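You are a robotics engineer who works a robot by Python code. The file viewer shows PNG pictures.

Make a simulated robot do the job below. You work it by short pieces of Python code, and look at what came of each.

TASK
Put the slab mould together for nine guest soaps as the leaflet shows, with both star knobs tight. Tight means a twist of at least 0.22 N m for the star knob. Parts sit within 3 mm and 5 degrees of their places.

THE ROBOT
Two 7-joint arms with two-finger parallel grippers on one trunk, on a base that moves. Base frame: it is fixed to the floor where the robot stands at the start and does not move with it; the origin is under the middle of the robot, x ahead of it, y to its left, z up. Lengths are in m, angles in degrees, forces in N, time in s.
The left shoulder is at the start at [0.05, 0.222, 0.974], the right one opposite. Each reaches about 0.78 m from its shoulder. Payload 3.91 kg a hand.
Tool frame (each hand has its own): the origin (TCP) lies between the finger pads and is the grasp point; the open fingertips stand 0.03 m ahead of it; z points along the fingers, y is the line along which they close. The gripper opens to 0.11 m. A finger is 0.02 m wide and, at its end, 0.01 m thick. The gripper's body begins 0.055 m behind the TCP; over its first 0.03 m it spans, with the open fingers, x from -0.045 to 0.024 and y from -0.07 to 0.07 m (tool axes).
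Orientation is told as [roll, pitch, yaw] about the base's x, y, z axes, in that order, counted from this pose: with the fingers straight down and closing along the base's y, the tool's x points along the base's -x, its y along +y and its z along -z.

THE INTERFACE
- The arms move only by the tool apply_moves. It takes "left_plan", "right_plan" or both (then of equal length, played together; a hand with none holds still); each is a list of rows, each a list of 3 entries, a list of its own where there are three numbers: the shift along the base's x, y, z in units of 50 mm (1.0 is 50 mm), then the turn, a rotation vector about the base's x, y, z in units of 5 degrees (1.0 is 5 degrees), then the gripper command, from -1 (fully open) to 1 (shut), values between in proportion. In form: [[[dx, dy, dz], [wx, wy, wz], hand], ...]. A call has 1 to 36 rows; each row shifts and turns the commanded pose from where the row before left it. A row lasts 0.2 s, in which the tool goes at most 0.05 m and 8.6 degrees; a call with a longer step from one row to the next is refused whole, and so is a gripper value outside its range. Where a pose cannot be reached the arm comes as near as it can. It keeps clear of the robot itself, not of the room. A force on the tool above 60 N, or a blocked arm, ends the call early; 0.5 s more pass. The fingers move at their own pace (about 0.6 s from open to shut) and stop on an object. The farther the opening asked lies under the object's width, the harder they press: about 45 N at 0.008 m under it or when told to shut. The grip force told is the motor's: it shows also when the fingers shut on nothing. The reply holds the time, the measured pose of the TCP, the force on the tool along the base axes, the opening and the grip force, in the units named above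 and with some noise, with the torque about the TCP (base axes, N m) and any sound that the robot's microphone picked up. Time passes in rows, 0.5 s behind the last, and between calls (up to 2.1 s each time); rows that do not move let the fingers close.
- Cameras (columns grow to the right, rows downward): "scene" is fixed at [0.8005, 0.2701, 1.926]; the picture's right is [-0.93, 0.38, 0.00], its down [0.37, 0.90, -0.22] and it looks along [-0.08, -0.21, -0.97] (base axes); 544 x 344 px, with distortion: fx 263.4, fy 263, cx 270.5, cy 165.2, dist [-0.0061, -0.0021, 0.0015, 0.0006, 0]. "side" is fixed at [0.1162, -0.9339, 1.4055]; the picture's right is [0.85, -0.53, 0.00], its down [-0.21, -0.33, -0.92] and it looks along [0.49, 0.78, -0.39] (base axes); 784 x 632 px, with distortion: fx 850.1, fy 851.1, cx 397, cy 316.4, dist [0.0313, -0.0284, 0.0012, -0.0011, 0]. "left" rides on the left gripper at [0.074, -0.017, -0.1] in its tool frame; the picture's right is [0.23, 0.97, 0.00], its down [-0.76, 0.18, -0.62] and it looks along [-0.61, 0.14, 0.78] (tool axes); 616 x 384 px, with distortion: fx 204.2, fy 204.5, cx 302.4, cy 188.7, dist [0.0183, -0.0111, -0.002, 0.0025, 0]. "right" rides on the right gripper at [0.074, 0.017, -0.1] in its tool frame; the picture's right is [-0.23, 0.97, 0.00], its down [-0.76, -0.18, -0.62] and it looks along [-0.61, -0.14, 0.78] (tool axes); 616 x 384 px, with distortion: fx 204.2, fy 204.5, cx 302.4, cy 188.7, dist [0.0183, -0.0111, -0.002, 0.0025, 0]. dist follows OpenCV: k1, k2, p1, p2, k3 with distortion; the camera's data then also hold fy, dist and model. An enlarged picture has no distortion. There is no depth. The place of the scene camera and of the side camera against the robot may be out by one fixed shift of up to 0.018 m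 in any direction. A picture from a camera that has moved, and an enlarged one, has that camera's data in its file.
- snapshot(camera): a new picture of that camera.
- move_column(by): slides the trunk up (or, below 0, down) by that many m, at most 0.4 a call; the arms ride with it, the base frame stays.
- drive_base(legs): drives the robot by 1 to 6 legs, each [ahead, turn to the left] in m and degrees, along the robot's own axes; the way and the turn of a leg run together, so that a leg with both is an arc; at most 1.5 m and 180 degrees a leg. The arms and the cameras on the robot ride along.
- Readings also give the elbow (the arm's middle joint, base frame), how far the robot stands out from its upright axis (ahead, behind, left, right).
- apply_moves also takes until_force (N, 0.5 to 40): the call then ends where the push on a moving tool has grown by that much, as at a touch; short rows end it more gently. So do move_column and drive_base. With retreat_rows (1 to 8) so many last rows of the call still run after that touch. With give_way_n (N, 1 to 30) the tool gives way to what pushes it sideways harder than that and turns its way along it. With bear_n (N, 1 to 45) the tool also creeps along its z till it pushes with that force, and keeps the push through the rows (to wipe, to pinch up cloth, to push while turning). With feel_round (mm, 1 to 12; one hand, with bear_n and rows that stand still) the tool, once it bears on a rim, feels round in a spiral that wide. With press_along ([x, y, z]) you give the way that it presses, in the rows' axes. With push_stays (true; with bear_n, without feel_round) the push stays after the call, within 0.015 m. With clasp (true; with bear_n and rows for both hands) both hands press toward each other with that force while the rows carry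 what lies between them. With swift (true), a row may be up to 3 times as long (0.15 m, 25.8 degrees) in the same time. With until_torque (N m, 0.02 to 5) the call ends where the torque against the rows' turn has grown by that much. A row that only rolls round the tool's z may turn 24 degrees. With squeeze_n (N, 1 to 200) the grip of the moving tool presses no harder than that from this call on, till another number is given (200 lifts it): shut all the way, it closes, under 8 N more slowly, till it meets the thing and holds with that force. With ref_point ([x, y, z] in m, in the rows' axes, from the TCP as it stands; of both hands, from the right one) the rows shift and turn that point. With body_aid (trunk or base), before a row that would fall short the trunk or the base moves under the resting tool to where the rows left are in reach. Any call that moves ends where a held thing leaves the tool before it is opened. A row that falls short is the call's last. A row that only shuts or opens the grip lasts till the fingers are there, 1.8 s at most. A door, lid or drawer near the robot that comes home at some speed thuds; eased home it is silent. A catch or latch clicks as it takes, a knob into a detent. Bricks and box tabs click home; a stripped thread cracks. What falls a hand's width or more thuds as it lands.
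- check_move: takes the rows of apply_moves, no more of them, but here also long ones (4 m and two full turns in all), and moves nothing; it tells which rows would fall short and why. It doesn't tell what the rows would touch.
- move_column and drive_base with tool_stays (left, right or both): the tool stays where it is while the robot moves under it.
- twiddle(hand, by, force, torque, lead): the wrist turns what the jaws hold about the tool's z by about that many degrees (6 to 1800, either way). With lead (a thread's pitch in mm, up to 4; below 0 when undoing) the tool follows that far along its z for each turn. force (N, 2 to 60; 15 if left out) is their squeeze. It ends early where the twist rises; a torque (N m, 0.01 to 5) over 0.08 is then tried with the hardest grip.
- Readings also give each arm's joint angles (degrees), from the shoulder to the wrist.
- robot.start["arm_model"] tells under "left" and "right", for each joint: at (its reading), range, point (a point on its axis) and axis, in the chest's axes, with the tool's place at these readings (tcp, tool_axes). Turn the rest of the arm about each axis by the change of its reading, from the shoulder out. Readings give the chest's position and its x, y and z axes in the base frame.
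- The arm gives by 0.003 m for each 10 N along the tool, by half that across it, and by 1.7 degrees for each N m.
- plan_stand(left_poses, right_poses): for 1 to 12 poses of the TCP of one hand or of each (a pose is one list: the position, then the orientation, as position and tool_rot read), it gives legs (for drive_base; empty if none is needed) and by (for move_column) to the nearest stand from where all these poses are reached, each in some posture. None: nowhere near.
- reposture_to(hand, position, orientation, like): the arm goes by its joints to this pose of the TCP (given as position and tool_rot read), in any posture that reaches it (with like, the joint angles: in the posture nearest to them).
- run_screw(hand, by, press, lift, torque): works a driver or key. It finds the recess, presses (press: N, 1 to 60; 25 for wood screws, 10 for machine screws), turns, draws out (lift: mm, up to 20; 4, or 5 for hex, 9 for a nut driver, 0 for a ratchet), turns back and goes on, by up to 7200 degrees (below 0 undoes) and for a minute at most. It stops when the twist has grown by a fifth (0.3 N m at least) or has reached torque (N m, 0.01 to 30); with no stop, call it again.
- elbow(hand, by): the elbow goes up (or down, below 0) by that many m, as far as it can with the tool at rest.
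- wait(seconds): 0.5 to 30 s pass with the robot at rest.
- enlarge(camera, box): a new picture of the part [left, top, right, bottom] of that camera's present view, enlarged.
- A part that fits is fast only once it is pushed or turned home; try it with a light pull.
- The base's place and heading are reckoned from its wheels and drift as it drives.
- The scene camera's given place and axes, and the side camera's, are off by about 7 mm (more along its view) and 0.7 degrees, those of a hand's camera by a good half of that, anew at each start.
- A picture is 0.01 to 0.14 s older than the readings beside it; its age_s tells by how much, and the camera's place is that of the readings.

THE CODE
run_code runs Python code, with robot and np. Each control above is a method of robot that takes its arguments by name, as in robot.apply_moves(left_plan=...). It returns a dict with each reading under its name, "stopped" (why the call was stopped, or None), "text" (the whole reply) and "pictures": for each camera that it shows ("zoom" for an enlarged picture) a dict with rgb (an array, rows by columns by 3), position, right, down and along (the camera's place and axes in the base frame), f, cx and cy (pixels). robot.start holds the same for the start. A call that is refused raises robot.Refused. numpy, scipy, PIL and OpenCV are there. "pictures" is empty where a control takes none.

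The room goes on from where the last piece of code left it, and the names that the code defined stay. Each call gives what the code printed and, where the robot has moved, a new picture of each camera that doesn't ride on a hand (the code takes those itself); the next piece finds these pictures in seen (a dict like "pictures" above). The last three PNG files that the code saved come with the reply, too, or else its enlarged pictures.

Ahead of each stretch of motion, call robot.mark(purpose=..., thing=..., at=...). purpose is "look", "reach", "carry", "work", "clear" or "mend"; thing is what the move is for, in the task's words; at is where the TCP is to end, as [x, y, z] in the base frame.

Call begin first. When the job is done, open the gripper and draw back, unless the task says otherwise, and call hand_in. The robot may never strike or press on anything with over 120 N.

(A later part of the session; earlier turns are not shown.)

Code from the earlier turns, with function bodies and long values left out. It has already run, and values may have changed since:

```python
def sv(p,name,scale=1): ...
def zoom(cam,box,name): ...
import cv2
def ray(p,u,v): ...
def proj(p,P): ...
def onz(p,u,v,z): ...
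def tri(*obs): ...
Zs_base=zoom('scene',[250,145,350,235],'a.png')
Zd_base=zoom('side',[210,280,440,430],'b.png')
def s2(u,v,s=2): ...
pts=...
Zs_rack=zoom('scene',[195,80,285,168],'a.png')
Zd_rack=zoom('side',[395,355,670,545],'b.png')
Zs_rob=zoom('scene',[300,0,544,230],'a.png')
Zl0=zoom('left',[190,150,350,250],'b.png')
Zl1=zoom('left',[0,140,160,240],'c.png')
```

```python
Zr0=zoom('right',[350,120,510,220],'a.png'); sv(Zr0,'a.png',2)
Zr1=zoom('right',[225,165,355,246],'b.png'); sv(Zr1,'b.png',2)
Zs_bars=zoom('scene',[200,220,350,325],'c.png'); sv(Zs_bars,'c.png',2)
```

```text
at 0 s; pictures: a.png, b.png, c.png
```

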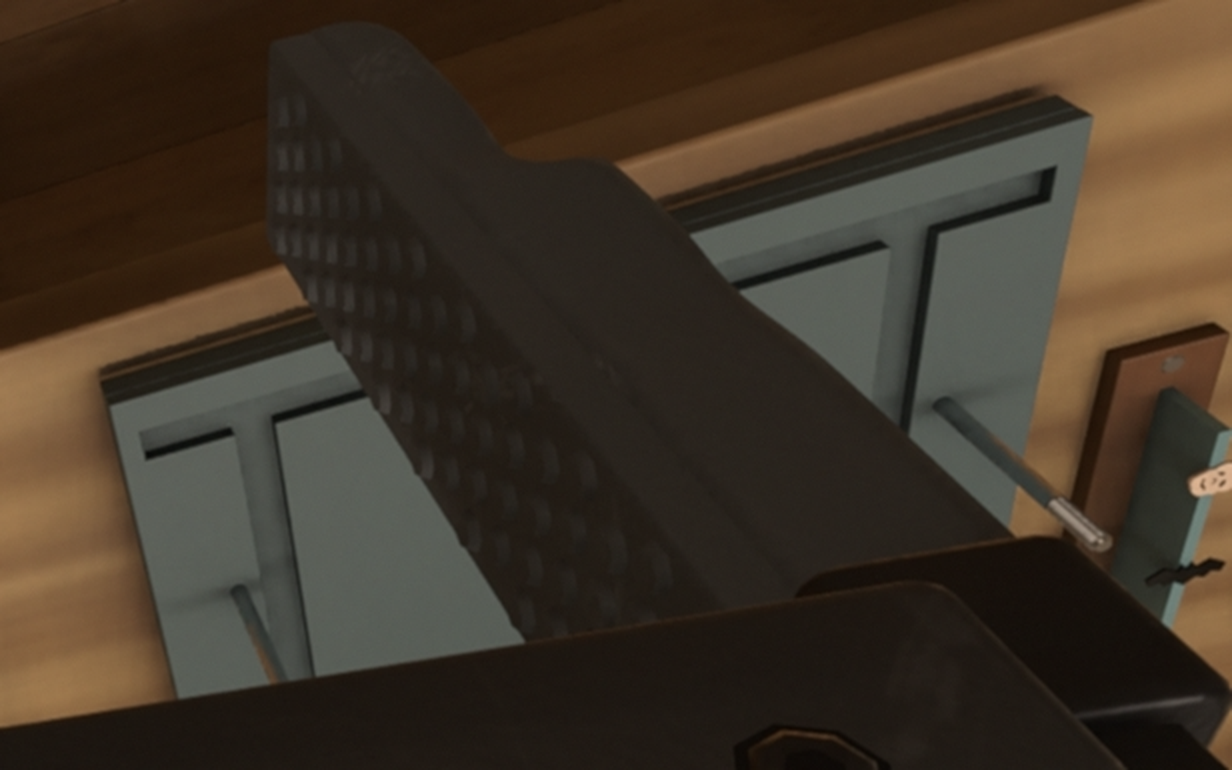

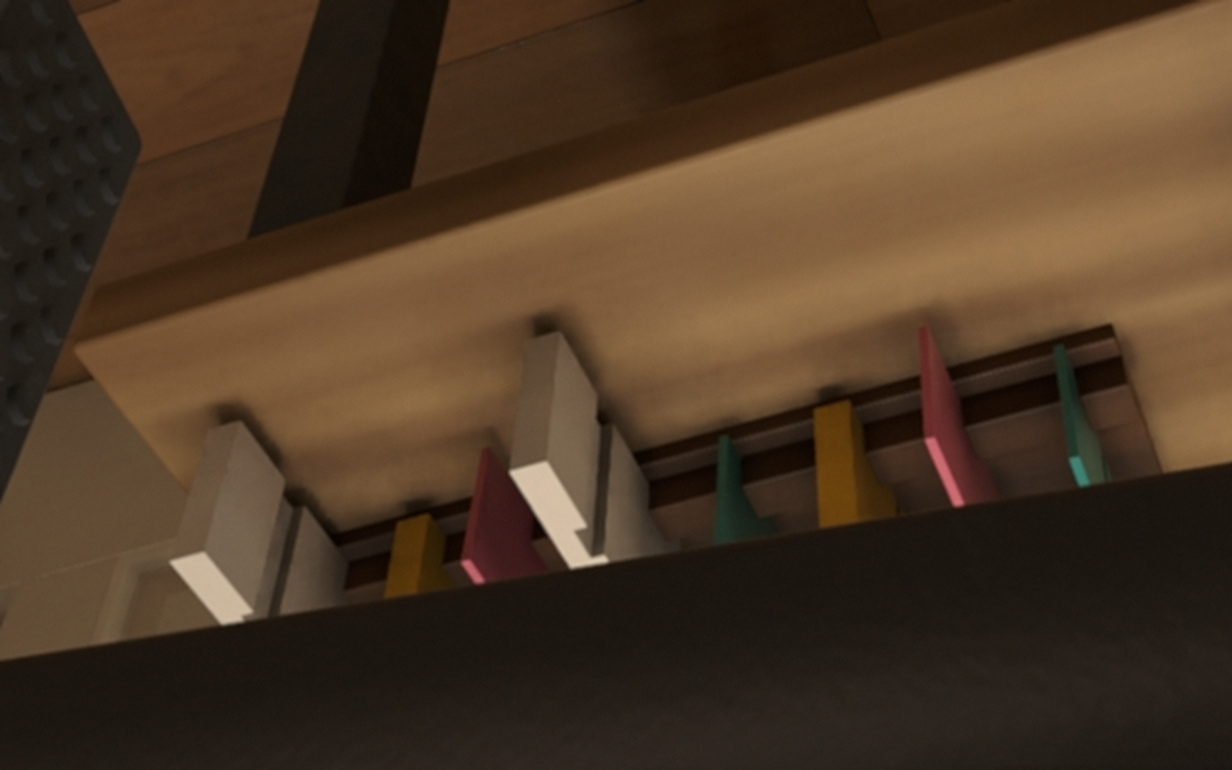

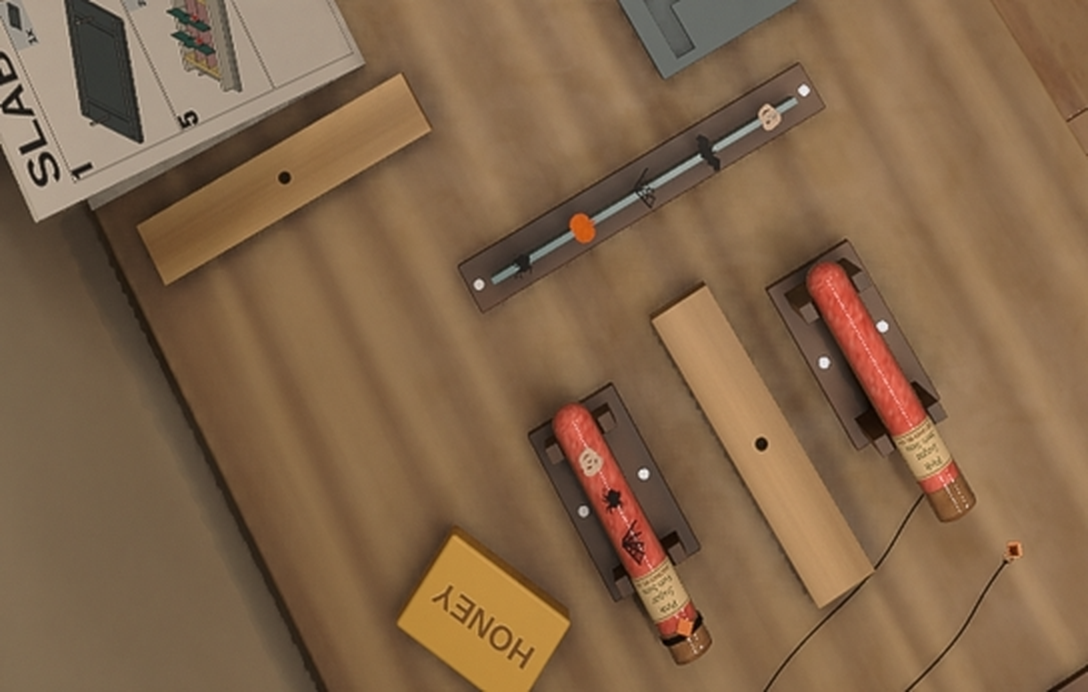

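```python
from scipy.spatial.transform import Rotation as Rot
from scipy.optimize import least_squares
OB=[] # (cam, pic, name, u, v)
def add(cam,p,s,d):
    for k,(u,v) in d.items(): OB.append((cam,p,k,*s2(u,v,s)))
add('scene',Zs_base,2,{k:v[0] for k,v in pts.items()})
add('side',Zd_base,1,{k:v[1] for k,v in pts.items()})
add('scene',Zs_base,2,{'knobR':(41,209),'scrN':(655,682),'g_nR':(513,76),'g_fR':(261,215),'g_nL':(767,490),'g_fL':(508,644)})
add('side',Zd_base,1,{'scrN':(194,216),'scrF':(553,112),'bar2h':(243,53),'g_nL':(68,283),'g_fL':(352,199),'g_fR':(693,381),'bar1_nL':(634,146),'bar1_nR':(682,170),'bar2_fR':(366,89),'bar2_nR':(304,106),'t1s':(109,119),'t2s':(361,54)})
add('scene',Zs_bars,2,{'scrF':(479,285),'bar2h':(762,444),'bar1_nL':(431,129),'bar1_nR':(402,73),'bar2_fR':(652,319),'bar2_nR':(707,286),'t1s':(882,326),'t2s':(643,474)})
add('scene',Zs_rack,2.5,{'W1nR':(823,60),'W1nL':(833,81),'W1fR':(296,329),'W1fL':(307,351),'Y1nR':(744,184),'Y1nL':(755,204),'Y1fR':(454,335),'Y1fL':(465,356),'P1n':(830,243),'P1f':(457,438),
'W2nR':(938,255),'W2nL':(949,275),'W2fR':(404,534),'W2fL':(416,556),'G1n':(865,398),'G1f':(576,549),'Y2nR':(903,450),'Y2nL':(914,471),'Y2fR':(607,607),'Y2fL':(619,629),'P2n':(990,510),'P2f':(610,714),'G2n':(987,603),'G2f':(695,761),'tabc':(872,48)})
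add('side',Zd_rack,2,{'W1nR':(697,893),'W1nL':(654,867),'W1fR':(1521,456),'W1fL':(1479,434),'Y1nR':(769,704),'Y1nL':(727,680),'Y1fR':(1221,476),'Y1fL':(1181,456),'P1n':(551,689),'P1f':(1132,407),
'W2nR':(313,652),'W2nL':(275,629),'W2fR':(1134,277),'W2fL':(1097,259),'G1n':(386,515),'G1f':(827,320),'Y2nR':(286,428),'Y2nL':(250,409),'Y2fR':(732,240),'Y2fL':(697,223),'P2n':(96,419),'P2f':(669,186),'G2n':(68,331),'G2f':(503,162),'knobR':(562,190),'W1nRb':(682,1128),'W2nRb':(305,874)})
add('left',Zl0,2,{'c_nearL':(1068,285),'in_nearR':(264,295),'in_nearL':(887,341),'g_nR':(104,249),'g_nL':(1036,320),'studR_bot':(226,461),'studL_bot':(932,511),'scrN':(1148,545)})
add('left',Zl1,2,{'W1nR':(135,331),'W1nL':(181,334),'W2nR':(570,366),'W2nL':(614,370),'Y1nR':(428,501),'Y1nL':(470,505),'P1n':(554,440),'tabc':(177,80)})
add('right',Zr0,2,{'c_nearL':(1092,116),'c_nearR':(110,404),'in_nearR':(276,423),'in_nearL':(889,248),'g_nR':(139,431),'g_nL':(1057,166),'studR_bot':(238,591),'studL_bot':(942,405),'scrN':(1173,365)})
add('right',Zr1,2,{'W1nR':(170,561),'W1nL':(204,551),'W2nR':(510,471),'W2nL':(547,461),'P1n':(465,560),'P2n':(929,438),'G2n':(1074,458),'tabc':(75,347),'W1nRb':(208,430),'W2nRb':(527,341)})
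names=sorted({o[2] for o in OB}); cams=['scene','side','left','right']
def adj(p,d):
    q=dict(p); R=Rot.from_rotvec(d[3:]).as_matrix()
    q['position']=np.array(p['position'])+d[:3]
    for k in('right','down','along'): q[k]=R@np.array(p[k])
    return q
X0=np.array([tri(*[(o[1],o[3],o[4]) for o in OB if o[2]==n])[0] for n in names])
groups=[[n for n in names if n[:2] in('c_','g_','in')],[n for n in names if n[0]=='W' and n[-1]!='b'],[n for n in names if n[0]=='Y'],[n for n in names if n[0] in 'PG'],[n for n in names if n[:3]=='bar']]
def res(x):
    D={c:x[6*i:6*i+6] for i,c in enumerate(cams)}; X=dict(zip(names,x[24:].reshape(-1,3))); r=[]
    for c,p,n,u,v in OB: r+=list((proj(adj(p,D[c]),X[n])[0]-[u,v])/0.7)
    for c in cams:
        s=(0.012,0.012) if c in('scene','side') else (0.003,0.006)
        r+=list(D[c][:3]/s[0])+list(D[c][3:]/s[1])
    for g in groups:
        z=np.array([X[n][2] for n in g]); r+=list((z-z.mean())/0.0002)
    return np.array(r)
s=least_squares(res,np.r_[np.zeros(24),X0.ravel()],x_scale=0.01,loss='soft_l1')
D0={c:s.x[6*i:6*i+6] for i,c in enumerate(cams)}; X1=dict(zip(names,s.x[24:].reshape(-1,3)))
print(np.sqrt(np.mean(s.fun**2)))
for c in cams: print(c,D0[c][:3],np.degrees(D0[c][3:]))
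for n in names: print(n,X1[n])
```

```text
0.41257207209010305
scene [ 0.0017 -0.0135  0.0058] [ 0.0619 -0.191   0.0646]
side [0.004  0.0085 0.0013] [-0.1867 -0.0384  0.3083]
left [-0.0013  0.0011 -0.0008] [-0.2808  0.1422 -0.0308]
right [ 0.0009 -0.001   0.0004] [-0.135  -0.0249 -0.0848]
G1f [ 0.8285 -0.157   0.8577]
G1n [ 0.6852 -0.1756  0.8576]
G2f [ 0.8143 -0.0481  0.8576]
G2n [ 0.671  -0.0668  0.8577]
P1f [ 0.8604 -0.2264  0.8576]
P1n [ 0.6727 -0.2511  0.8576]
P2f [ 0.8413 -0.0814  0.8577]
P2n [ 0.6536 -0.1061  0.8577]
W1fL [ 0.9079 -0.2865  0.8654]
W1fR [ 0.9085 -0.2982  0.8654]
W1nL [ 0.6431 -0.3214  0.8654]
W1nR [ 0.6445 -0.3327  0.8655]
W1nRb [ 0.6444 -0.333   0.8109]
W2fL [ 0.8946 -0.178   0.8654]
W2fR [ 0.8958 -0.1894  0.8654]
W2nL [ 0.63   -0.2121  0.8654]
W2nR [ 0.6315 -0.2235  0.8654]
W2nRb [ 0.6315 -0.2232  0.8104]
Y1fL [ 0.8436 -0.2584  0.8655]
Y1fR [ 0.8447 -0.2696  0.8655]
Y1nL [ 0.6978 -0.2772  0.8655]
Y1nR [ 0.6992 -0.2887  0.8655]
Y2fL [ 0.8241 -0.113   0.8656]
Y2fR [ 0.8255 -0.1245  0.8655]
Y2nL [ 0.6785 -0.1321  0.8655]
Y2nR [ 0.6803 -0.1435  0.8655]
bar1_nL [0.8753 0.2902 0.8236]
bar1_nR [0.8802 0.2508 0.8235]
bar2_fR [0.7929 0.442  0.8235]
bar2_nR [0.7527 0.4375 0.8235]
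bar2h [0.7589 0.5311 0.8235]
c_farL [0.7293 0.3166 0.8231]
c_farR [0.7673 0.0374 0.8231]
c_nearL [0.5405 0.2911 0.823 ]
c_nearR [0.5786 0.0119 0.823 ]
g_fL [0.7167 0.3076 0.823 ]
g_fR [0.7528 0.0426 0.8231]
g_nL [0.5549 0.2861 0.8231]
g_nR [0.5905 0.0208 0.8231]
in_farR [0.7341 0.0823 0.823 ]
in_nearL [0.5733 0.2453 0.823 ]
in_nearR [0.5979 0.065  0.823 ]
knobL [0.8488 0.1567 0.8188]
knobR [ 0.866  -0.0088  0.8192]
scrF [0.8819 0.387  0.8099]
scrN [0.6504 0.3561 0.8107]
studL_bot [0.6385 0.2758 0.8239]
studL_top [0.6388 0.2753 0.8953]
studR_bot [0.669  0.0528 0.8232]
studR_top [0.6687 0.052  0.8965]
t1s [0.6631 0.5005 0.8126]
t2s [0.8305 0.523  0.8115]
tabc [ 0.6096 -0.3652  0.8011]
at 0 s; pictures: none, as the robot has not moved
```

```python
S0=adj(robot.start['pictures']['scene'],D0['scene']); Sd0=adj(robot.start['pictures']['side'],D0['side'])
C0=np.array([0.6539,0.1642,0]); TH=np.radians(7.6)
Rt=Rot.from_euler('z',TH).as_matrix()
def T2W(p): return np.array(p,float)@Rt.T+C0
def W2T(p): return (np.array(p,float)-C0)@Rt
for n,a,b in [('leafTL',(199,253),(491,166)),('leafTR',(149,142),(693,219)),('leafBL',(248,230),(425,321)),('leafBR',(211,144),(608,409))]:
    X,e=tri((S0,*a),(Sd0,*b)); print(n,X,W2T(X),e)
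print('knee',tri((adj(Zs_rob,D0['scene']),*s2(452,388)),(robot.start['pictures']['right'],*s2(562,4))))
Zd_bars=zoom('side',[200,220,450,350],'c.png')
A=adj(Zs_bars,D0['scene']);B=adj(Zd_bars,D0['side'])
for n,a,b in [('tube1 tip',(827,282),(200,268)),('tube1 cork',(953,502),(82,208)),('tube2 tip',(572,422),(437,263)),('tube2 cork',(688,645),(312,208)),('pumpkin',(582,228),(444,332))]:
    X,e=tri((A,*s2(*a)),(B,*b)); print(n,X,W2T(X),e)
for n,a in [('bar1h',(285,177)),('b1 fR',(137,227)),('b1 fL',(166,284)),('b1 nR',(402,73)),('b1 nL',(431,129)),('b2h',(762,444)),('b2 fR',(652,319)),('b2nR',(707,286)),('b2 fL',(818,607)),('b2 nL',(875,573))]:
    print(n,W2T(onz(A,*s2(*a),0.8235)))
for n in names: print(n,W2T(X1[n]))
for x in(0.85,0.9,0.95,1.0,1.05):
    print(x,robot.plan_stand(left_poses=[[x,0.28,0.84,0,0,7.6]]))
```

```text
leafTL [1.0459 0.2505 1.0652] [0.4    0.0337 1.0652] [0.0013136739960717542, 0.0013136739960717908]
leafTR [ 1.0884 -0.1606  1.0655] [ 0.3877 -0.3794  1.0655] [0.00024398250118367687, 0.0002439825011837913]
leafBL [0.9014 0.2382 0.8045] [0.2551 0.0407 0.8045] [0.002280889672608263, 0.0022808896726081544]
leafBR [ 0.927  -0.1768  0.8127] [ 0.2256 -0.3741  0.8127] [0.010962977826149052, 0.010962977826149087]
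knee (array([ 0.1938, -0.1166,  0.432 ]), [0.003511418000845187, 0.0035114180008451964])
tube1 tip [0.6907 0.4529 0.8772] [0.0747 0.2813 0.8772] [1.1021614638311267e-05, 1.1021614638312418e-05]
tube1 cork [0.672  0.5862 0.879 ] [0.0738 0.4159 0.879 ] [0.0016742223600383068, 0.001674222360038138]
tube2 tip [0.8578 0.4739 0.8427] [0.243  0.28   0.8427] [0.0003060781433938337, 0.00030607814339388806]
tube2 cork [0.8395 0.609  0.8434] [0.2428 0.4164 0.8434] [0.002121183975015183, 0.0021211839750149997]
pumpkin [0.8106 0.3768 0.8379] [0.1834 0.1901 0.8379] [0.00010322628022451116, 0.0001032262802245385]
bar1h [0.3275 0.0755 0.8235]
b1 fR [0.4198 0.0567 0.8235]
b1 fL [0.4194 0.0948 0.8235]
b1 nR [0.2351 0.0568 0.8235]
b1 nL [0.2357 0.0951 0.8235]
b2h [0.1522 0.3502 0.8235]
b2 fR [0.1733 0.2577 0.8235]
b2nR [0.1348 0.2579 0.8235]
b2 fL [0.1698 0.4416 0.8235]
b2 nL [0.1312 0.4426 0.8235]
G1f [ 0.1306 -0.3415  0.8577]
G1n [-0.0139 -0.341   0.8576]
G2f [ 0.1309 -0.2316  0.8576]
G2n [-0.0136 -0.2312  0.8577]
P1f [ 0.1531 -0.4145  0.8576]
P1n [-0.0362 -0.4142  0.8576]
P2f [ 0.1533 -0.2682  0.8577]
P2n [-0.036  -0.2678  0.8577]
W1fL [ 0.1921 -0.4803  0.8654]
W1fR [ 0.1912 -0.4921  0.8654]
W1nL [-0.0749 -0.4799  0.8654]
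W1nR [-0.075  -0.4913  0.8655]
W1nRb [-0.0751 -0.4916  0.8109]
W2fL [ 0.1933 -0.371   0.8654]
W2fR [ 0.193  -0.3825  0.8654]
W2nL [-0.0735 -0.3698  0.8654]
W2nR [-0.0735 -0.3813  0.8654]
W2nRb [-0.0735 -0.3811  0.8104]
Y1fL [ 0.1321 -0.444   0.8655]
Y1fR [ 0.1318 -0.4552  0.8655]
Y1nL [-0.0148 -0.4433  0.8655]
Y1nR [-0.015  -0.4549  0.8655]
Y2fL [ 0.132  -0.2972  0.8656]
Y2fR [ 0.1319 -0.3088  0.8655]
Y2nL [-0.0148 -0.2969  0.8655]
Y2nR [-0.0146 -0.3085  0.8655]
bar1_nL [0.2361 0.0956 0.8236]
bar1_nR [0.2358 0.0559 0.8235]
bar2_fR [0.1745 0.257  0.8235]
bar2_nR [0.134  0.2578 0.8235]
bar2h [0.1526 0.3498 0.8235]
c_farL [0.0949 0.1411 0.8231]
c_farR [ 0.0956 -0.1407  0.8231]
c_nearL [-0.0956  0.1408  0.823 ]
c_nearR [-0.0948 -0.141   0.823 ]
g_fL [0.0813 0.1338 0.823 ]
g_fR [ 0.0819 -0.1336  0.8231]
g_nL [-0.082   0.1339  0.8231]
g_nR [-0.0819 -0.1338  0.8231]
in_farR [ 0.0687 -0.0918  0.823 ]
in_nearL [-0.0692  0.091   0.823 ]
in_nearR [-0.0687 -0.091   0.823 ]
knobL [ 0.1922 -0.0332  0.8188]
knobR [ 0.1873 -0.1996  0.8192]
scrF [0.2555 0.1907 0.8099]
scrN [0.0219 0.1907 0.8107]
studL_bot [-0.0005  0.1127  0.8239]
studL_top [-0.0003  0.1122  0.8953]
studR_bot [ 0.0003 -0.1124  0.8232]
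studR_top [-0.0002 -0.1132  0.8965]
t1s [0.0536 0.3322 0.8126]
t2s [0.2225 0.3323 0.8115]
tabc [-0.114  -0.5189  0.8011]
0.85 {'stopped': None, 'text': 'legs: [[0.375, 0.0]]\nby: 0.0', 'legs': [[0.375, 0.0]], 'by': 0.0, 'pictures': {}}
0.9 {'stopped': None, 'text': 'legs: [[0.0, 11.3], [0.3824, 0.0], [0.0, -11.3]]\nby: 0.0', 'legs': [[0.0, 11.3], [0.3824, 0.0], [0.0, -11.3]], 'by': 0.0, 'pictures': {}}
0.95 {'stopped': None, 'text': 'legs: [[0.0, 11.3], [0.3824, 0.0], [0.0, -26.3]]\nby: 0.0', 'legs': [[0.0, 11.3], [0.3824, 0.0], [0.0, -26.3]], 'by': 0.0, 'pictures': {}}
1.0 {'stopped': None, 'text': 'legs: [[0.0, 11.3], [0.3824, 0.0], [0.0, -71.3]]\nby: -0.1', 'legs': [[0.0, 11.3], [0.3824, 0.0], [0.0, -71.3]], 'by': -0.1, 'pictures': {}}
1.05 {'stopped': None, 'text': 'legs: [[0.0, 11.3], [0.3824, 0.0], [0.0, -71.3]]\nby: -0.1', 'legs': [[0.0, 11.3], [0.3824, 0.0], [0.0, -71.3]], 'by': -0.1, 'pictures': {}}
at 0 s; pictures: scene, side, c.png
```

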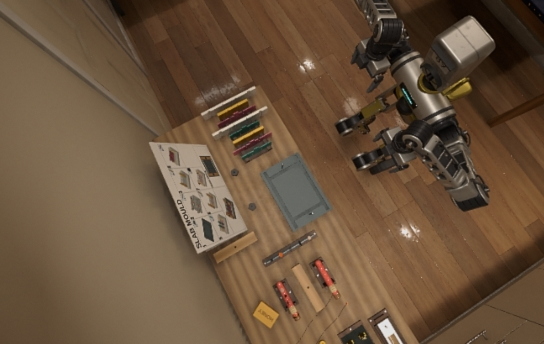

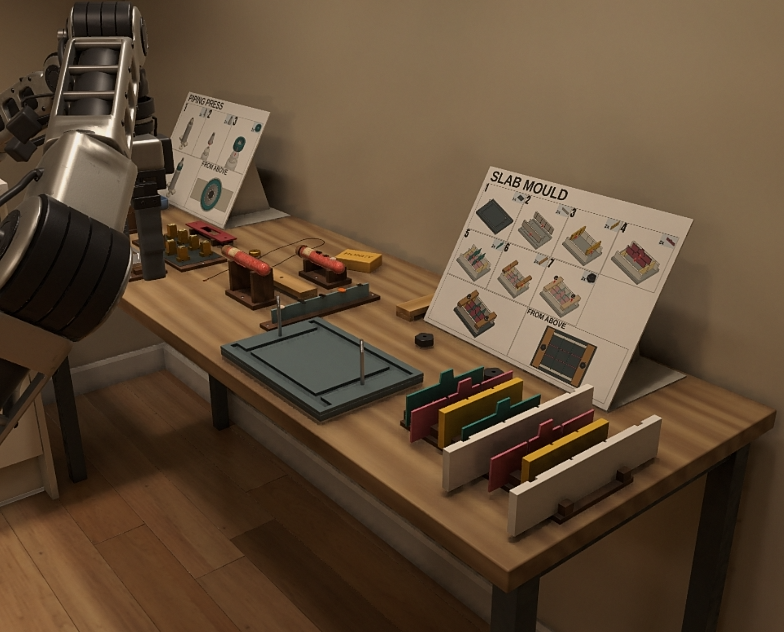

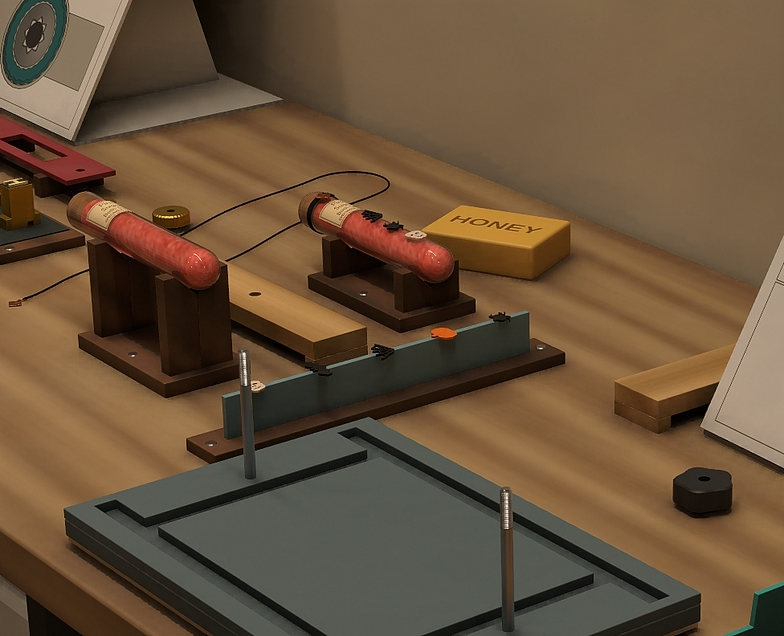

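```python
def show(r,hands=('left','right')):
    print('stopped:',r['stopped'],'t',r.get('time_s'))
    for h in hands: print(h,r[h+'_position'],r[h+'_tool_rot'],'F',r[h+'_contact_force'],'M',r[h+'_moment'],'w',r[h+'_gripper_width'],r[h+'_grasp_force'],'J',r[h+'_joint angles'],'elb',r[h+'_elbow'])
robot.mark(purpose='reach',thing='long wall in the rack',at=[0.652,-0.022,1.151])
r=robot.move_column(by=0.17,tool_stays='both'); show(r); print(r['chest position'])
r=robot.drive_base(legs=[[0.318,7.8]]); print(r['text']); LAST=r
```

```text
stopped: None t 3.1
left [0.3559, 0.1896, 1.0812] [0.0, 0.0, 0.0] F [0.1, 1.0, 0.0] M [-0.01, 0.01, -0.02] w 0.1102 0.0 J [119.9, 52.0, -98.3, 118.5, 113.4, -94.9, 66.3] elb [0.2239, 0.445, 1.2402]
right [0.3294, -0.0848, 1.1492] [0.1, 0.0, 0.1] F [0.4, -0.5, 0.2] M [0.0, -0.03, -0.01] w 0.11 0.0 J [133.0, 31.5, -99.1, 109.9, -51.1, 91.3, -104.0] elb [0.2437, -0.3592, 1.3169]
[-0.0002, 0.0, 1.1428]
time_s: 5.5
left_position: [0.6422, 0.263, 1.0811]
left_tool_rot: [0.0, 0.0, 8.7]
left_contact_force: [0.0, 0.0, 0.4]
left_moment: [-0.01, 0.0, 0.01]
left_gripper_width: 0.1102
left_grasp_force: 0.0
left_joint angles: [120.0, 51.9, -98.2, 118.4, 113.5, -94.9, 66.3]
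left_elbow: [0.4753, 0.4937, 1.2384]
right_position: [0.6562, -0.0141, 1.1495]
right_tool_rot: [0.0, 0.1, 8.5]
right_contact_force: [0.6, -0.4, -1.1]
right_moment: [-0.01, -0.01, -0.01]
right_gripper_width: 0.11
right_grasp_force: 0.2
right_joint angles: [133.0, 31.4, -99.0, 109.9, -51.1, 91.4, -104.1]
right_elbow: [0.6107, -0.2991, 1.318]
trunk travel left (down, up): [-0.384, 0.098]
robot x, y, heading: [0.3144, 0.021, 8.5]
stands out: [0.401, 0.293, 0.506, 0.421]
chest position: [0.3168, 0.0219, 1.1429]
chest axes: [[0.9889, 0.1485, -0.0002], [-0.1485, 0.9889, 0.0], [0.0002, 0.0001, 1.0]]
at 6 s; pictures: scene, side
```

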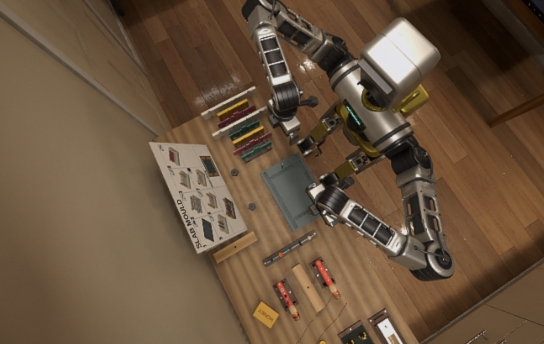

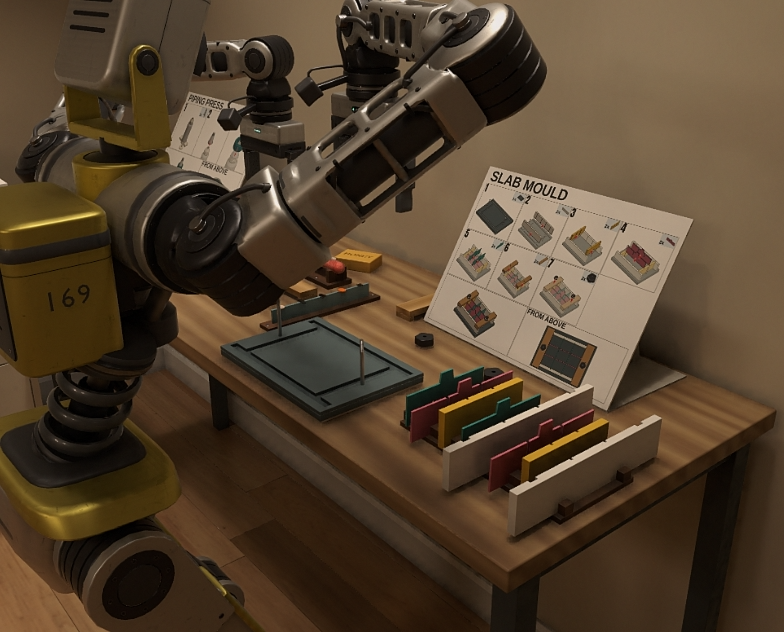

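```python
r=robot.snapshot(camera='left'); print(r.keys(), r['text']); pl=r['pictures']['left']; sv(pl,'a.png',2)
pr=robot.snapshot(camera='right')['pictures']['right']; sv(pr,'b.png',2)
for i in range(6):
    p=robot.snapshot(camera='right')['pictures']['right']; print(p['position'],p['right'],p['along'])
import time
```

```text
dict_keys(['stopped', 'text', 'taken', 'pictures']) taken
[ 0.5824 -0.0083  1.2505] [0.0813 0.9967 0.0008] [ 0.6217 -0.0501 -0.7817]
[ 0.5824 -0.0083  1.2505] [0.0813 0.9967 0.0008] [ 0.6217 -0.0501 -0.7817]
[ 0.5824 -0.0083  1.2505] [0.0813 0.9967 0.0008] [ 0.6217 -0.0501 -0.7817]
[ 0.5824 -0.0083  1.2505] [0.0813 0.9967 0.0008] [ 0.6217 -0.0501 -0.7817]
[ 0.5824 -0.0083  1.2505] [0.0813 0.9967 0.0008] [ 0.6217 -0.0501 -0.7817]
[ 0.5824 -0.0083  1.2505] [0.0813 0.9967 0.0008] [ 0.6217 -0.0501 -0.7817]
at 6 s; pictures: a.png, b.png
```

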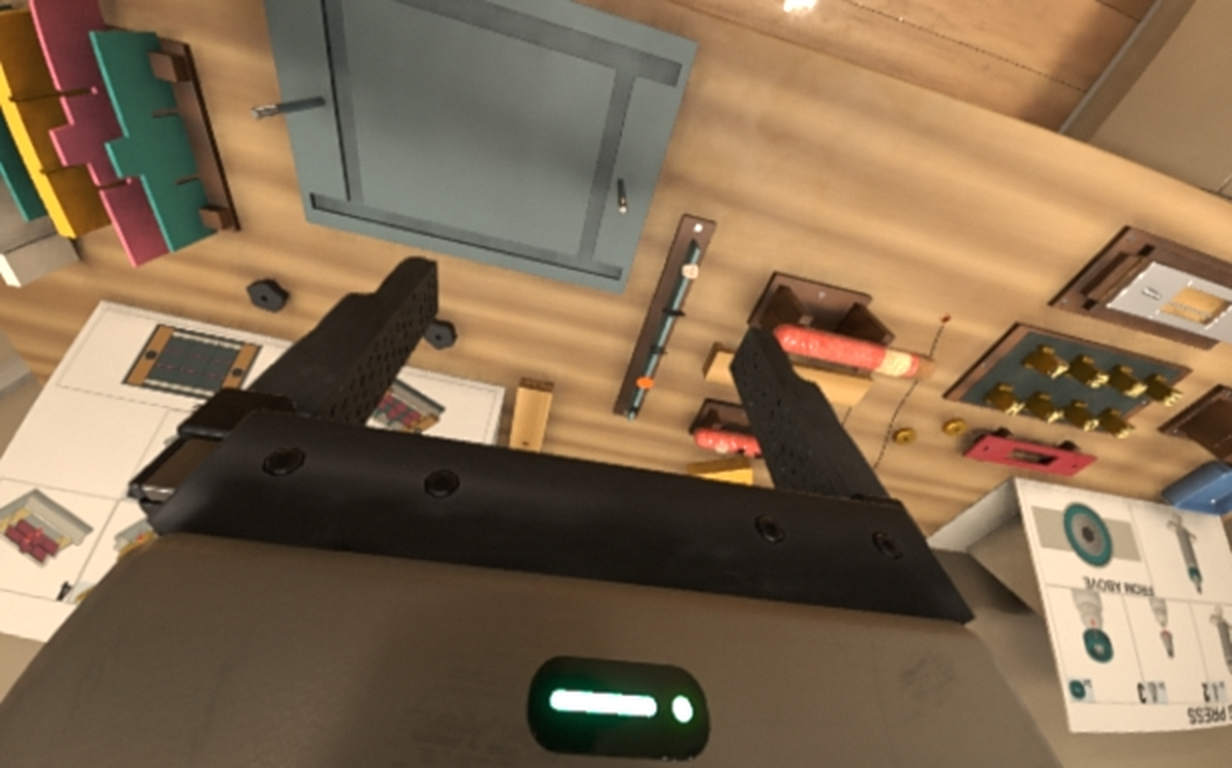

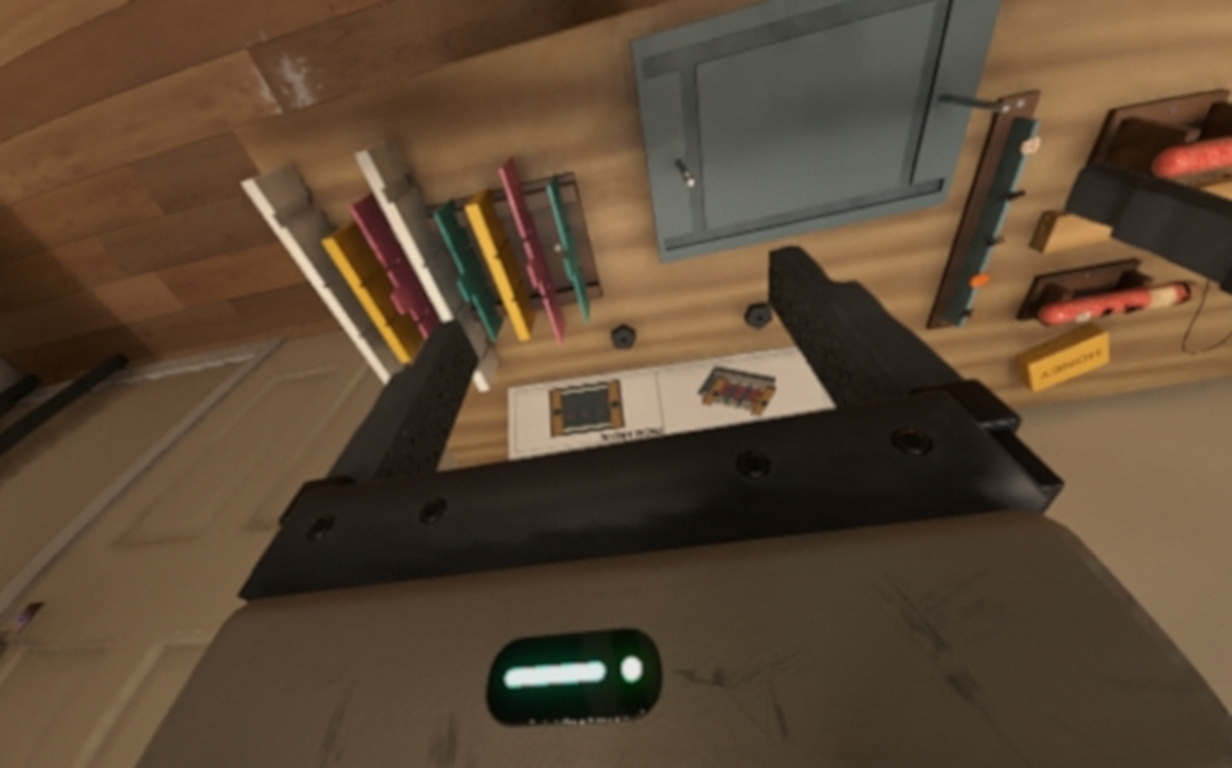

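```python
def tile(cam,box): return robot.enlarge(camera=cam,box=[int(b) for b in box])['pictures']['zoom']
TL1=[tile('left',b) for b in ([0,0,160,100],[0,60,160,160],[120,0,280,100],[220,0,380,100],[120,70,280,170],[220,70,380,170],[190,150,350,250],[330,120,490,220])]
TR1=[tile('right',b) for b in ([110,65,240,146],[200,65,330,146],[150,120,280,201],[220,120,350,201],[305,0,435,81],[390,0,520,81],[305,60,435,141],[390,50,520,131])]
ST1=dict(LAST)
sv(TL1[0],'a.png',2);sv(TL1[5],'b.png',2);sv(TL1[6],'c.png',2)
```

```text
at 6 s; pictures: a.png, b.png, c.png
```

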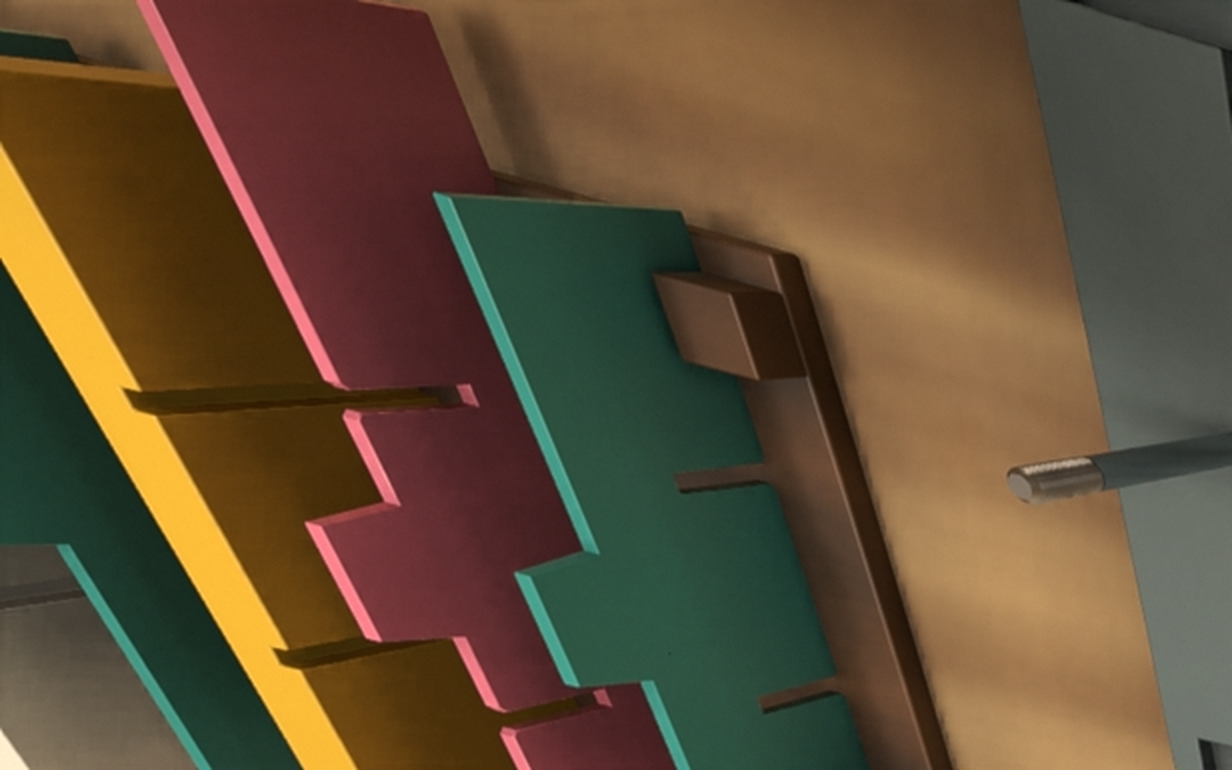

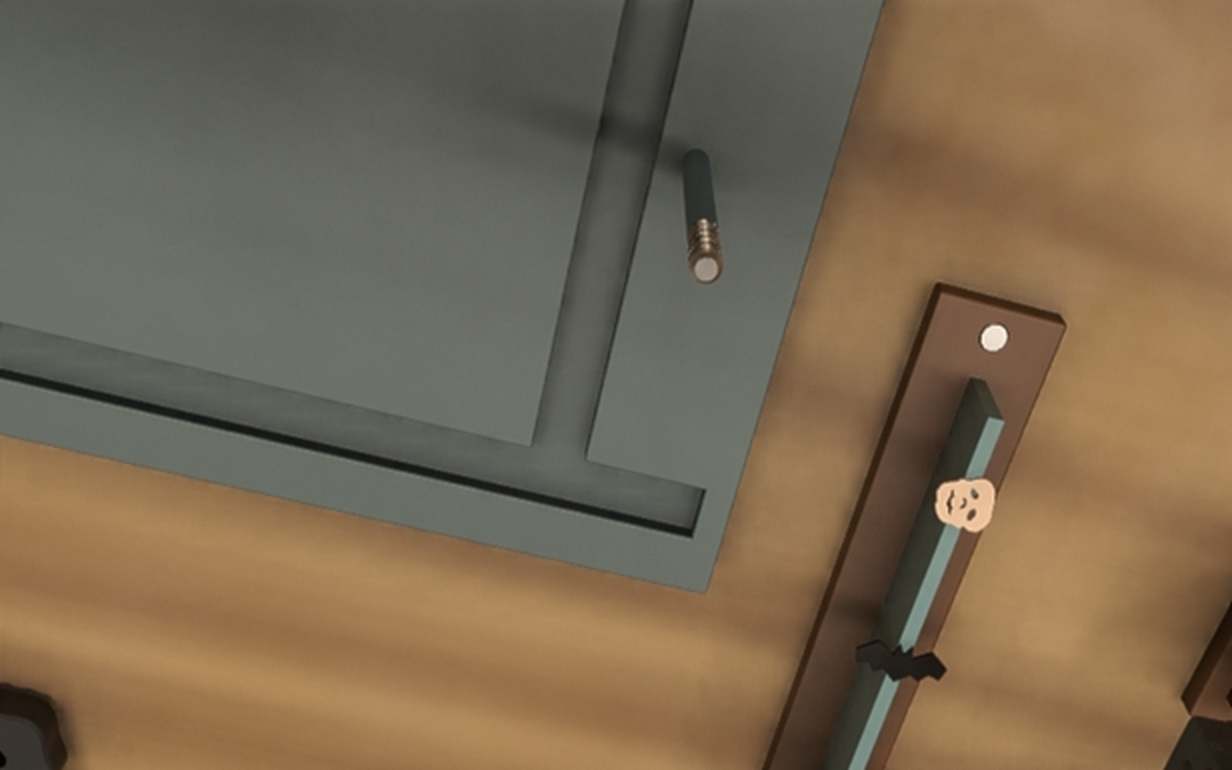

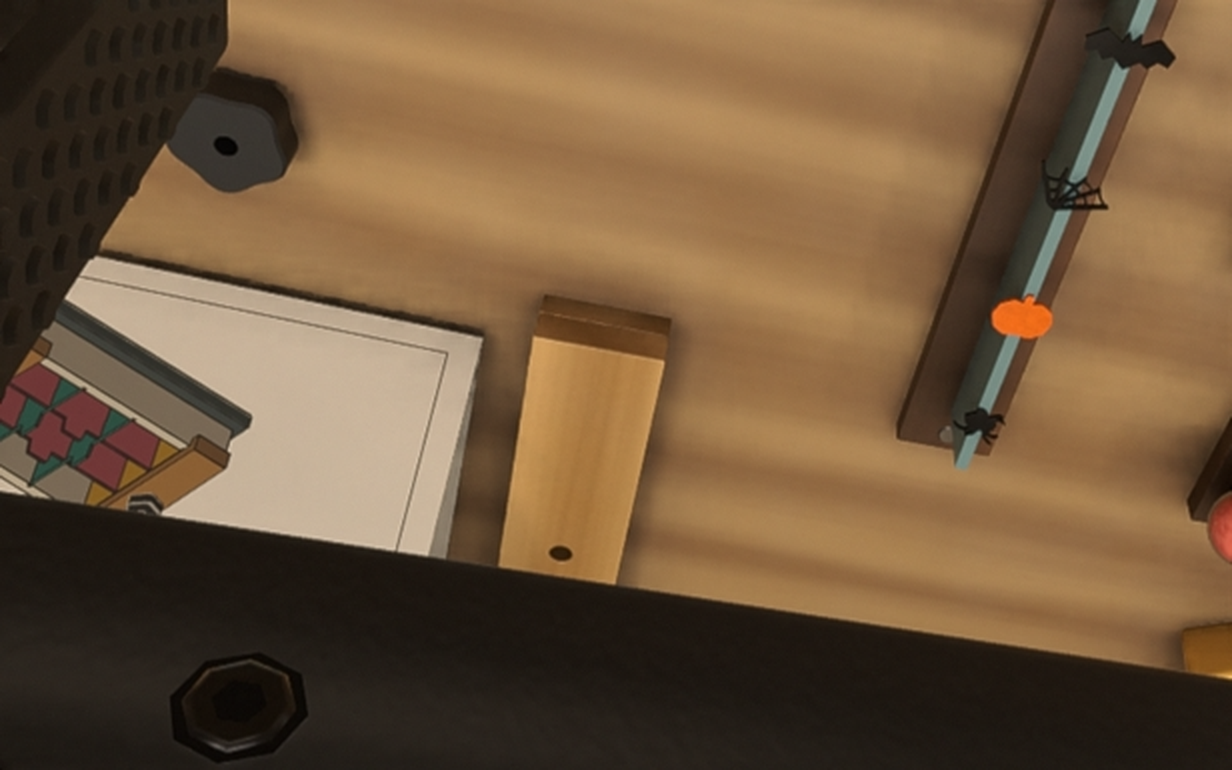

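```python
from scipy import ndimage as ndi
G=dict(pu=0.0952,pv=0.141,gu0=0.0688,gu1=0.0819,gv=0.1338,gv0=0.091,gv1=0.104,gd=0.005,sv=0.1125,sh=0.073,sr=0.003,
 WL=0.1333,Wt=0.0059,Wh=0.055,Ww0=0.091,Ww1=0.104,Wwd=0.005,Wn0=0.029,Wn1=0.033,Wnd=0.004,
 YL=0.0735,Yt=0.0059,Yh=0.055,Yn0=0.0215,Yn1=0.0255,Ynd=0.004,
 PL=0.0946,Dt=0.0015,Dh=0.047,Ps0=0.029,Ps1=0.033,GL=0.0722,Gs0=0.0215,Gs1=0.0255,tb=0.0135,tt=0.0115,th=0.016,sd=0.0235,
 BL=0.0922,Bw=0.0192,Bh=0.012,Bl=0.008,Bi=0.082)
def loop(P): return [(P[i],P[(i+1)%len(P)]) for i in range(len(P))]
def geom(kind,G):
    E=[];Bx=[]; g=G
    if kind=='plate':
        pu,pv,a,b,gv,c,d,gd=[g[k] for k in('pu','pv','gu0','gu1','gv','gv0','gv1','gd')]
        E+=loop([(-pu,-pv,0),(pu,-pv,0),(pu,pv,0),(-pu,pv,0)])
        for z in(0,-gd):
            E+=loop([(-a,-c,z),(a,-c,z),(a,c,z),(-a,c,z)])
            E+=loop([(-b,-gv,z),(-a,-gv,z),(-a,-d,z),(a,-d,z),(a,-gv,z),(b,-gv,z),(b,gv,z),(a,gv,z),(a,d,z),(-a,d,z),(-a,gv,z),(-b,gv,z)])
        Bx=[[(-pu,-pv,-0.018),(pu,pv,-gd)],[(-a,-c,-.01),(a,c,0)],[(-pu,-pv,-.01),(-b,pv,0)],[(b,-pv,-.01),(pu,pv,0)],[(-a,d,-.01),(a,pv,0)],[(-a,-pv,-.01),(a,-d,0)],[(-pu,gv,-.01),(pu,pv,0)],[(-pu,-pv,-.01),(pu,-gv,0)]]
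        for s in(-1,1): Bx.append([(-.004,s*g['sv']-.004,0),(.004,s*g['sv']+.004,g['sh']+.001)])
    elif kind in 'WY':
        L,t,h=g[kind+'L'],g[kind+'t'],g[kind+'h']
        gr=[(g[kind+'n0'],g[kind+'n1'],g[kind+'nd'])]+([(g['Ww0'],g['Ww1'],g['Wwd'])] if kind=='W' else [])
        gr=[(-b,-a,d) for a,b,d in gr[::-1]]+gr
        P=[(L,-t),(-L,-t),(-L,t)]; x=-L
        for a,b,d in gr:
            P+=[(a,t),(a,t-d),(b,t-d),(b,t)]; Bx+=[[(x,-t,0),(a,t,h)],[(a-.002,-t,0),(b+.002,t-d,h)]]; x=b
        P.append((L,t)); Bx.append([(x,-t,0),(L,t,h)])
        for z in(0,h): E+=loop([(x,y,z) for x,y in P])
        E+=[((x,y,0),(x,y,h)) for x,y in P]
    elif kind in 'PG':
        L,t,h,a,b,sd,tb,tt,th=g[kind+'L'],g['Dt'],g['Dh'],g[kind+'s0'],g[kind+'s1'],g['sd'],g['tb'],g['tt'],g['th']
        tab=[(tb,h),(tt,h+th),(-tt,h+th),(-tb,h)]
        if kind=='P':
            P=[(-L,0),(L,0),(L,h),(b,h),(b,sd),(a,sd),(a,h)]+tab+[(-a,h),(-a,sd),(-b,sd),(-b,h),(-L,h)]; Bx=[[(-L,-t,0),(L,t,sd)]]
        else:
            P=[(-L,0),(-b,0),(-b,h-sd),(-a,h-sd),(-a,0),(a,0),(a,h-sd),(b,h-sd),(b,0),(L,0),(L,h)]+tab+[(-L,h)]; Bx=[[(-L,-t,h-sd),(L,t,h)]]
        Bx+=[[(-L,-t,0),(-b,t,h)],[(-a,-t,0),(a,t,h)],[(b,-t,0),(L,t,h)],[(-tt-.0005,-t,0),(tt+.0005,t,h+th-0.005)],[(-tt,-t,0),(tt,t,h+th)]]
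        for y in(-t,t): E+=loop([(x,y,z) for x,z in P])
        E+=[((x,-t,z),(x,t,z)) for x,z in P if not(abs(z-(h if kind=='P' else 0))<1e-9 and 0.015<abs(x)<0.04)]
    elif kind=='B': # origin: underside centre
        L,w,h,l,i=g['BL'],g['Bw'],g['Bh'],g['Bl'],g['Bi']
        P=[(-L,h),(L,h),(L,-l),(i,-l),(i,0),(-i,0),(-i,-l),(-L,-l)]
        for y in(-w,w): E+=loop([(x,y,z) for x,z in P])
        E+=[((x,-w,z),(x,w,z)) for x,z in P]
        Bx=[[(-L,-w,0),(L,w,h)],[(i,-w,-l),(L,w,h)],[(-L,-w,-l),(-i,w,h)]]
    elif kind=='rack':
        Bx=[[(-0.068,-0.151,-0.006),(0.068,0.151,0.001)],[(-0.064,-0.15,0),(-0.045,0.15,0.017)],[(0.045,-0.15,0),(0.064,0.15,0.017)]]
    return np.array(E,float).reshape(-1,2,3),np.array(Bx,float).reshape(-1,2,3)
def H(p=(0,0,0),R=None):
    M=np.eye(4); M[:3,3]=p
    if R is not None: M[:3,:3]=R
    return M
def Hv(v): return H(v[:3],Rot.from_rotvec(v[3:6]).as_matrix())
def Rz(d): return Rot.from_euler('z',d,degrees=True).as_matrix()
inv=np.linalg.inv
def ap(M,P): return np.asarray(P)@M[:3,:3].T+M[:3,3]
R0=np.diag([-1.,1,-1])
def toolH(r,h): return H(r[h+'_position'],Rot.from_euler('xyz',r[h+'_tool_rot'],degrees=True).as_matrix()@R0)
def camH(p):
    R=np.stack([p['right'],p['down'],p['along']],1); U,_,V=np.linalg.svd(R); return H(p['position'],U@V)
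def pe(M,tool=False): return np.r_[M[:3,3]*1000,Rot.from_matrix(M[:3,:3]@(R0 if tool else np.eye(3))).as_euler('xyz',degrees=True)].round(2)
NOM={}
for h,s in(('left',-1),('right',1)):
    Ms=[inv(toolH(robot.start,h))@camH(robot.start['pictures'][h]),inv(toolH(ST1,h))@camH(pl if h=='left' else pr)]
    for M in Ms: print(h,M[:3].round(4).tolist())
    NOM[h]=Ms
BT=H(C0,Rt)  # base<-table (before drive)
OBJ={'plate':['plate',H((0,0,0.823))],'rack':['rack',H((0.0586,-0.3585,0.8105))]}
for i,n in enumerate(['W1','Y1','P1','W2','G1','Y2','P2','G2']):
    c=np.mean([W2T(X1[k]) for k in names if k[:2]==n and k[-1]!='b'],0); OBJ[n]=[n[0],H((c[0],c[1],0.8105))]
def hand_boxes(w):
    B=[[(-0.048,-0.08,-0.09),(0.026,0.08,-0.052)]]
    for s in(-1,1):
        for (t,z1) in((0.013,0.032),(0.022,0.002),(0.035,-0.04)):
            y=sorted([s*(w/2-0.002),s*(w/2+t)]); B.append([(-0.013,y[0],-0.06),(0.013,y[1],z1)])
    return np.array(B)
def blocked(o,P,M,Bx,sh=0.00015):
    Mi=inv(M); o=ap(Mi,o); d=ap(Mi,P)-o; d[np.abs(d)<1e-12]=1e-12
    t0=(Bx[None,:,0]+sh-o)/d[:,None]; t1=(Bx[None,:,1]-sh-o)/d[:,None]
    a=np.minimum(t0,t1).max(2); b=np.maximum(t0,t1).min(2)
    return ((a<b)&(a<1)&(b>0)).any(1)
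def samples(V,OBJ,G,use,step=0.002):
    o=V['H'][:3,3]; out=[]; GE={k:geom(k,G) for k in {v[0] for v in OBJ.values()}}
    for n in use:
        kind,M=OBJ[n]; E=GE[kind][0]
        if not len(E): continue
        ei=[];tt=[]
        for i,e in enumerate(E):
            L=np.linalg.norm(e[1]-e[0]); k=max(1,int((L-0.002)/step))
            t=np.linspace(0.0015/L,1-0.0015/L,k) if k>1 else [0.5]
            ei+=[i]*k; tt+=list(t)
        ei=np.array(ei);tt=np.array(tt); P=ap(M,E[ei,0]+(E[ei,1]-E[ei,0])*tt[:,None]); D=(E[ei,1]-E[ei,0])@M[:3,:3].T
        ok=np.ones(len(P),bool)
        for m,(k2,M2) in OBJ.items(): ok&=~blocked(o,P,M2,GE[k2][1])
        for M2,B in V.get('occ',[]): ok&=~blocked(o,P,M2,B)
        if V.get('hand'): ok&=~blocked(o,P,V['H']@inv(HE[V['hand']]),hand_boxes(V['w']))
        out.append((n,ei[ok],tt[ok],P[ok],(D/np.linalg.norm(D,axis=1,keepdims=True))[ok]))
    return out
def pix(t,Hc,P):
    c=ap(inv(Hc),P); z=np.maximum(c[:,2:],1e-4); return c[:,:2]/z*t['f']+[t['cx'],t['cy']]
def overlay(V,i,OBJ,G,use=None,s=2):
    t=V['tiles'][i]; im=cv2.resize(t['rgb'],None,fx=s,fy=s,interpolation=cv2.INTER_CUBIC).copy()
    for n,ei,tt,P,D in samples(V,OBJ,G,use or list(OBJ)):
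        for u in pix(t,V['H'],P):
            if abs(u).max()<5000: cv2.circle(im,(int(round((u[0]+.5)*s-.5)),int(round((u[1]+.5)*s-.5))),1,(0,255,0) if n=='plate' else (0,128,255),-1)
    return im
```

```text
left [[0.2265, -0.7612, -0.6077, 0.0729], [0.974, 0.177, 0.1412, -0.0182], [0.0001, -0.6239, 0.7815, -0.0996]]
left [[0.2253, -0.7621, -0.6071, 0.0753], [0.9743, 0.1751, 0.1418, -0.0179], [-0.0017, -0.6234, 0.7819, -0.1011]]
right [[-0.2294, -0.7603, -0.6077, 0.0721], [0.9733, -0.1793, -0.1431, 0.0174], [-0.0001, -0.6243, 0.7812, -0.0995]]
right [[-0.2277, -0.7599, -0.6088, 0.0723], [0.9737, -0.1785, -0.1414, 0.0166], [-0.0012, -0.625, 0.7806, -0.1009]]
at 6 s; pictures: none, as the robot has not moved
```

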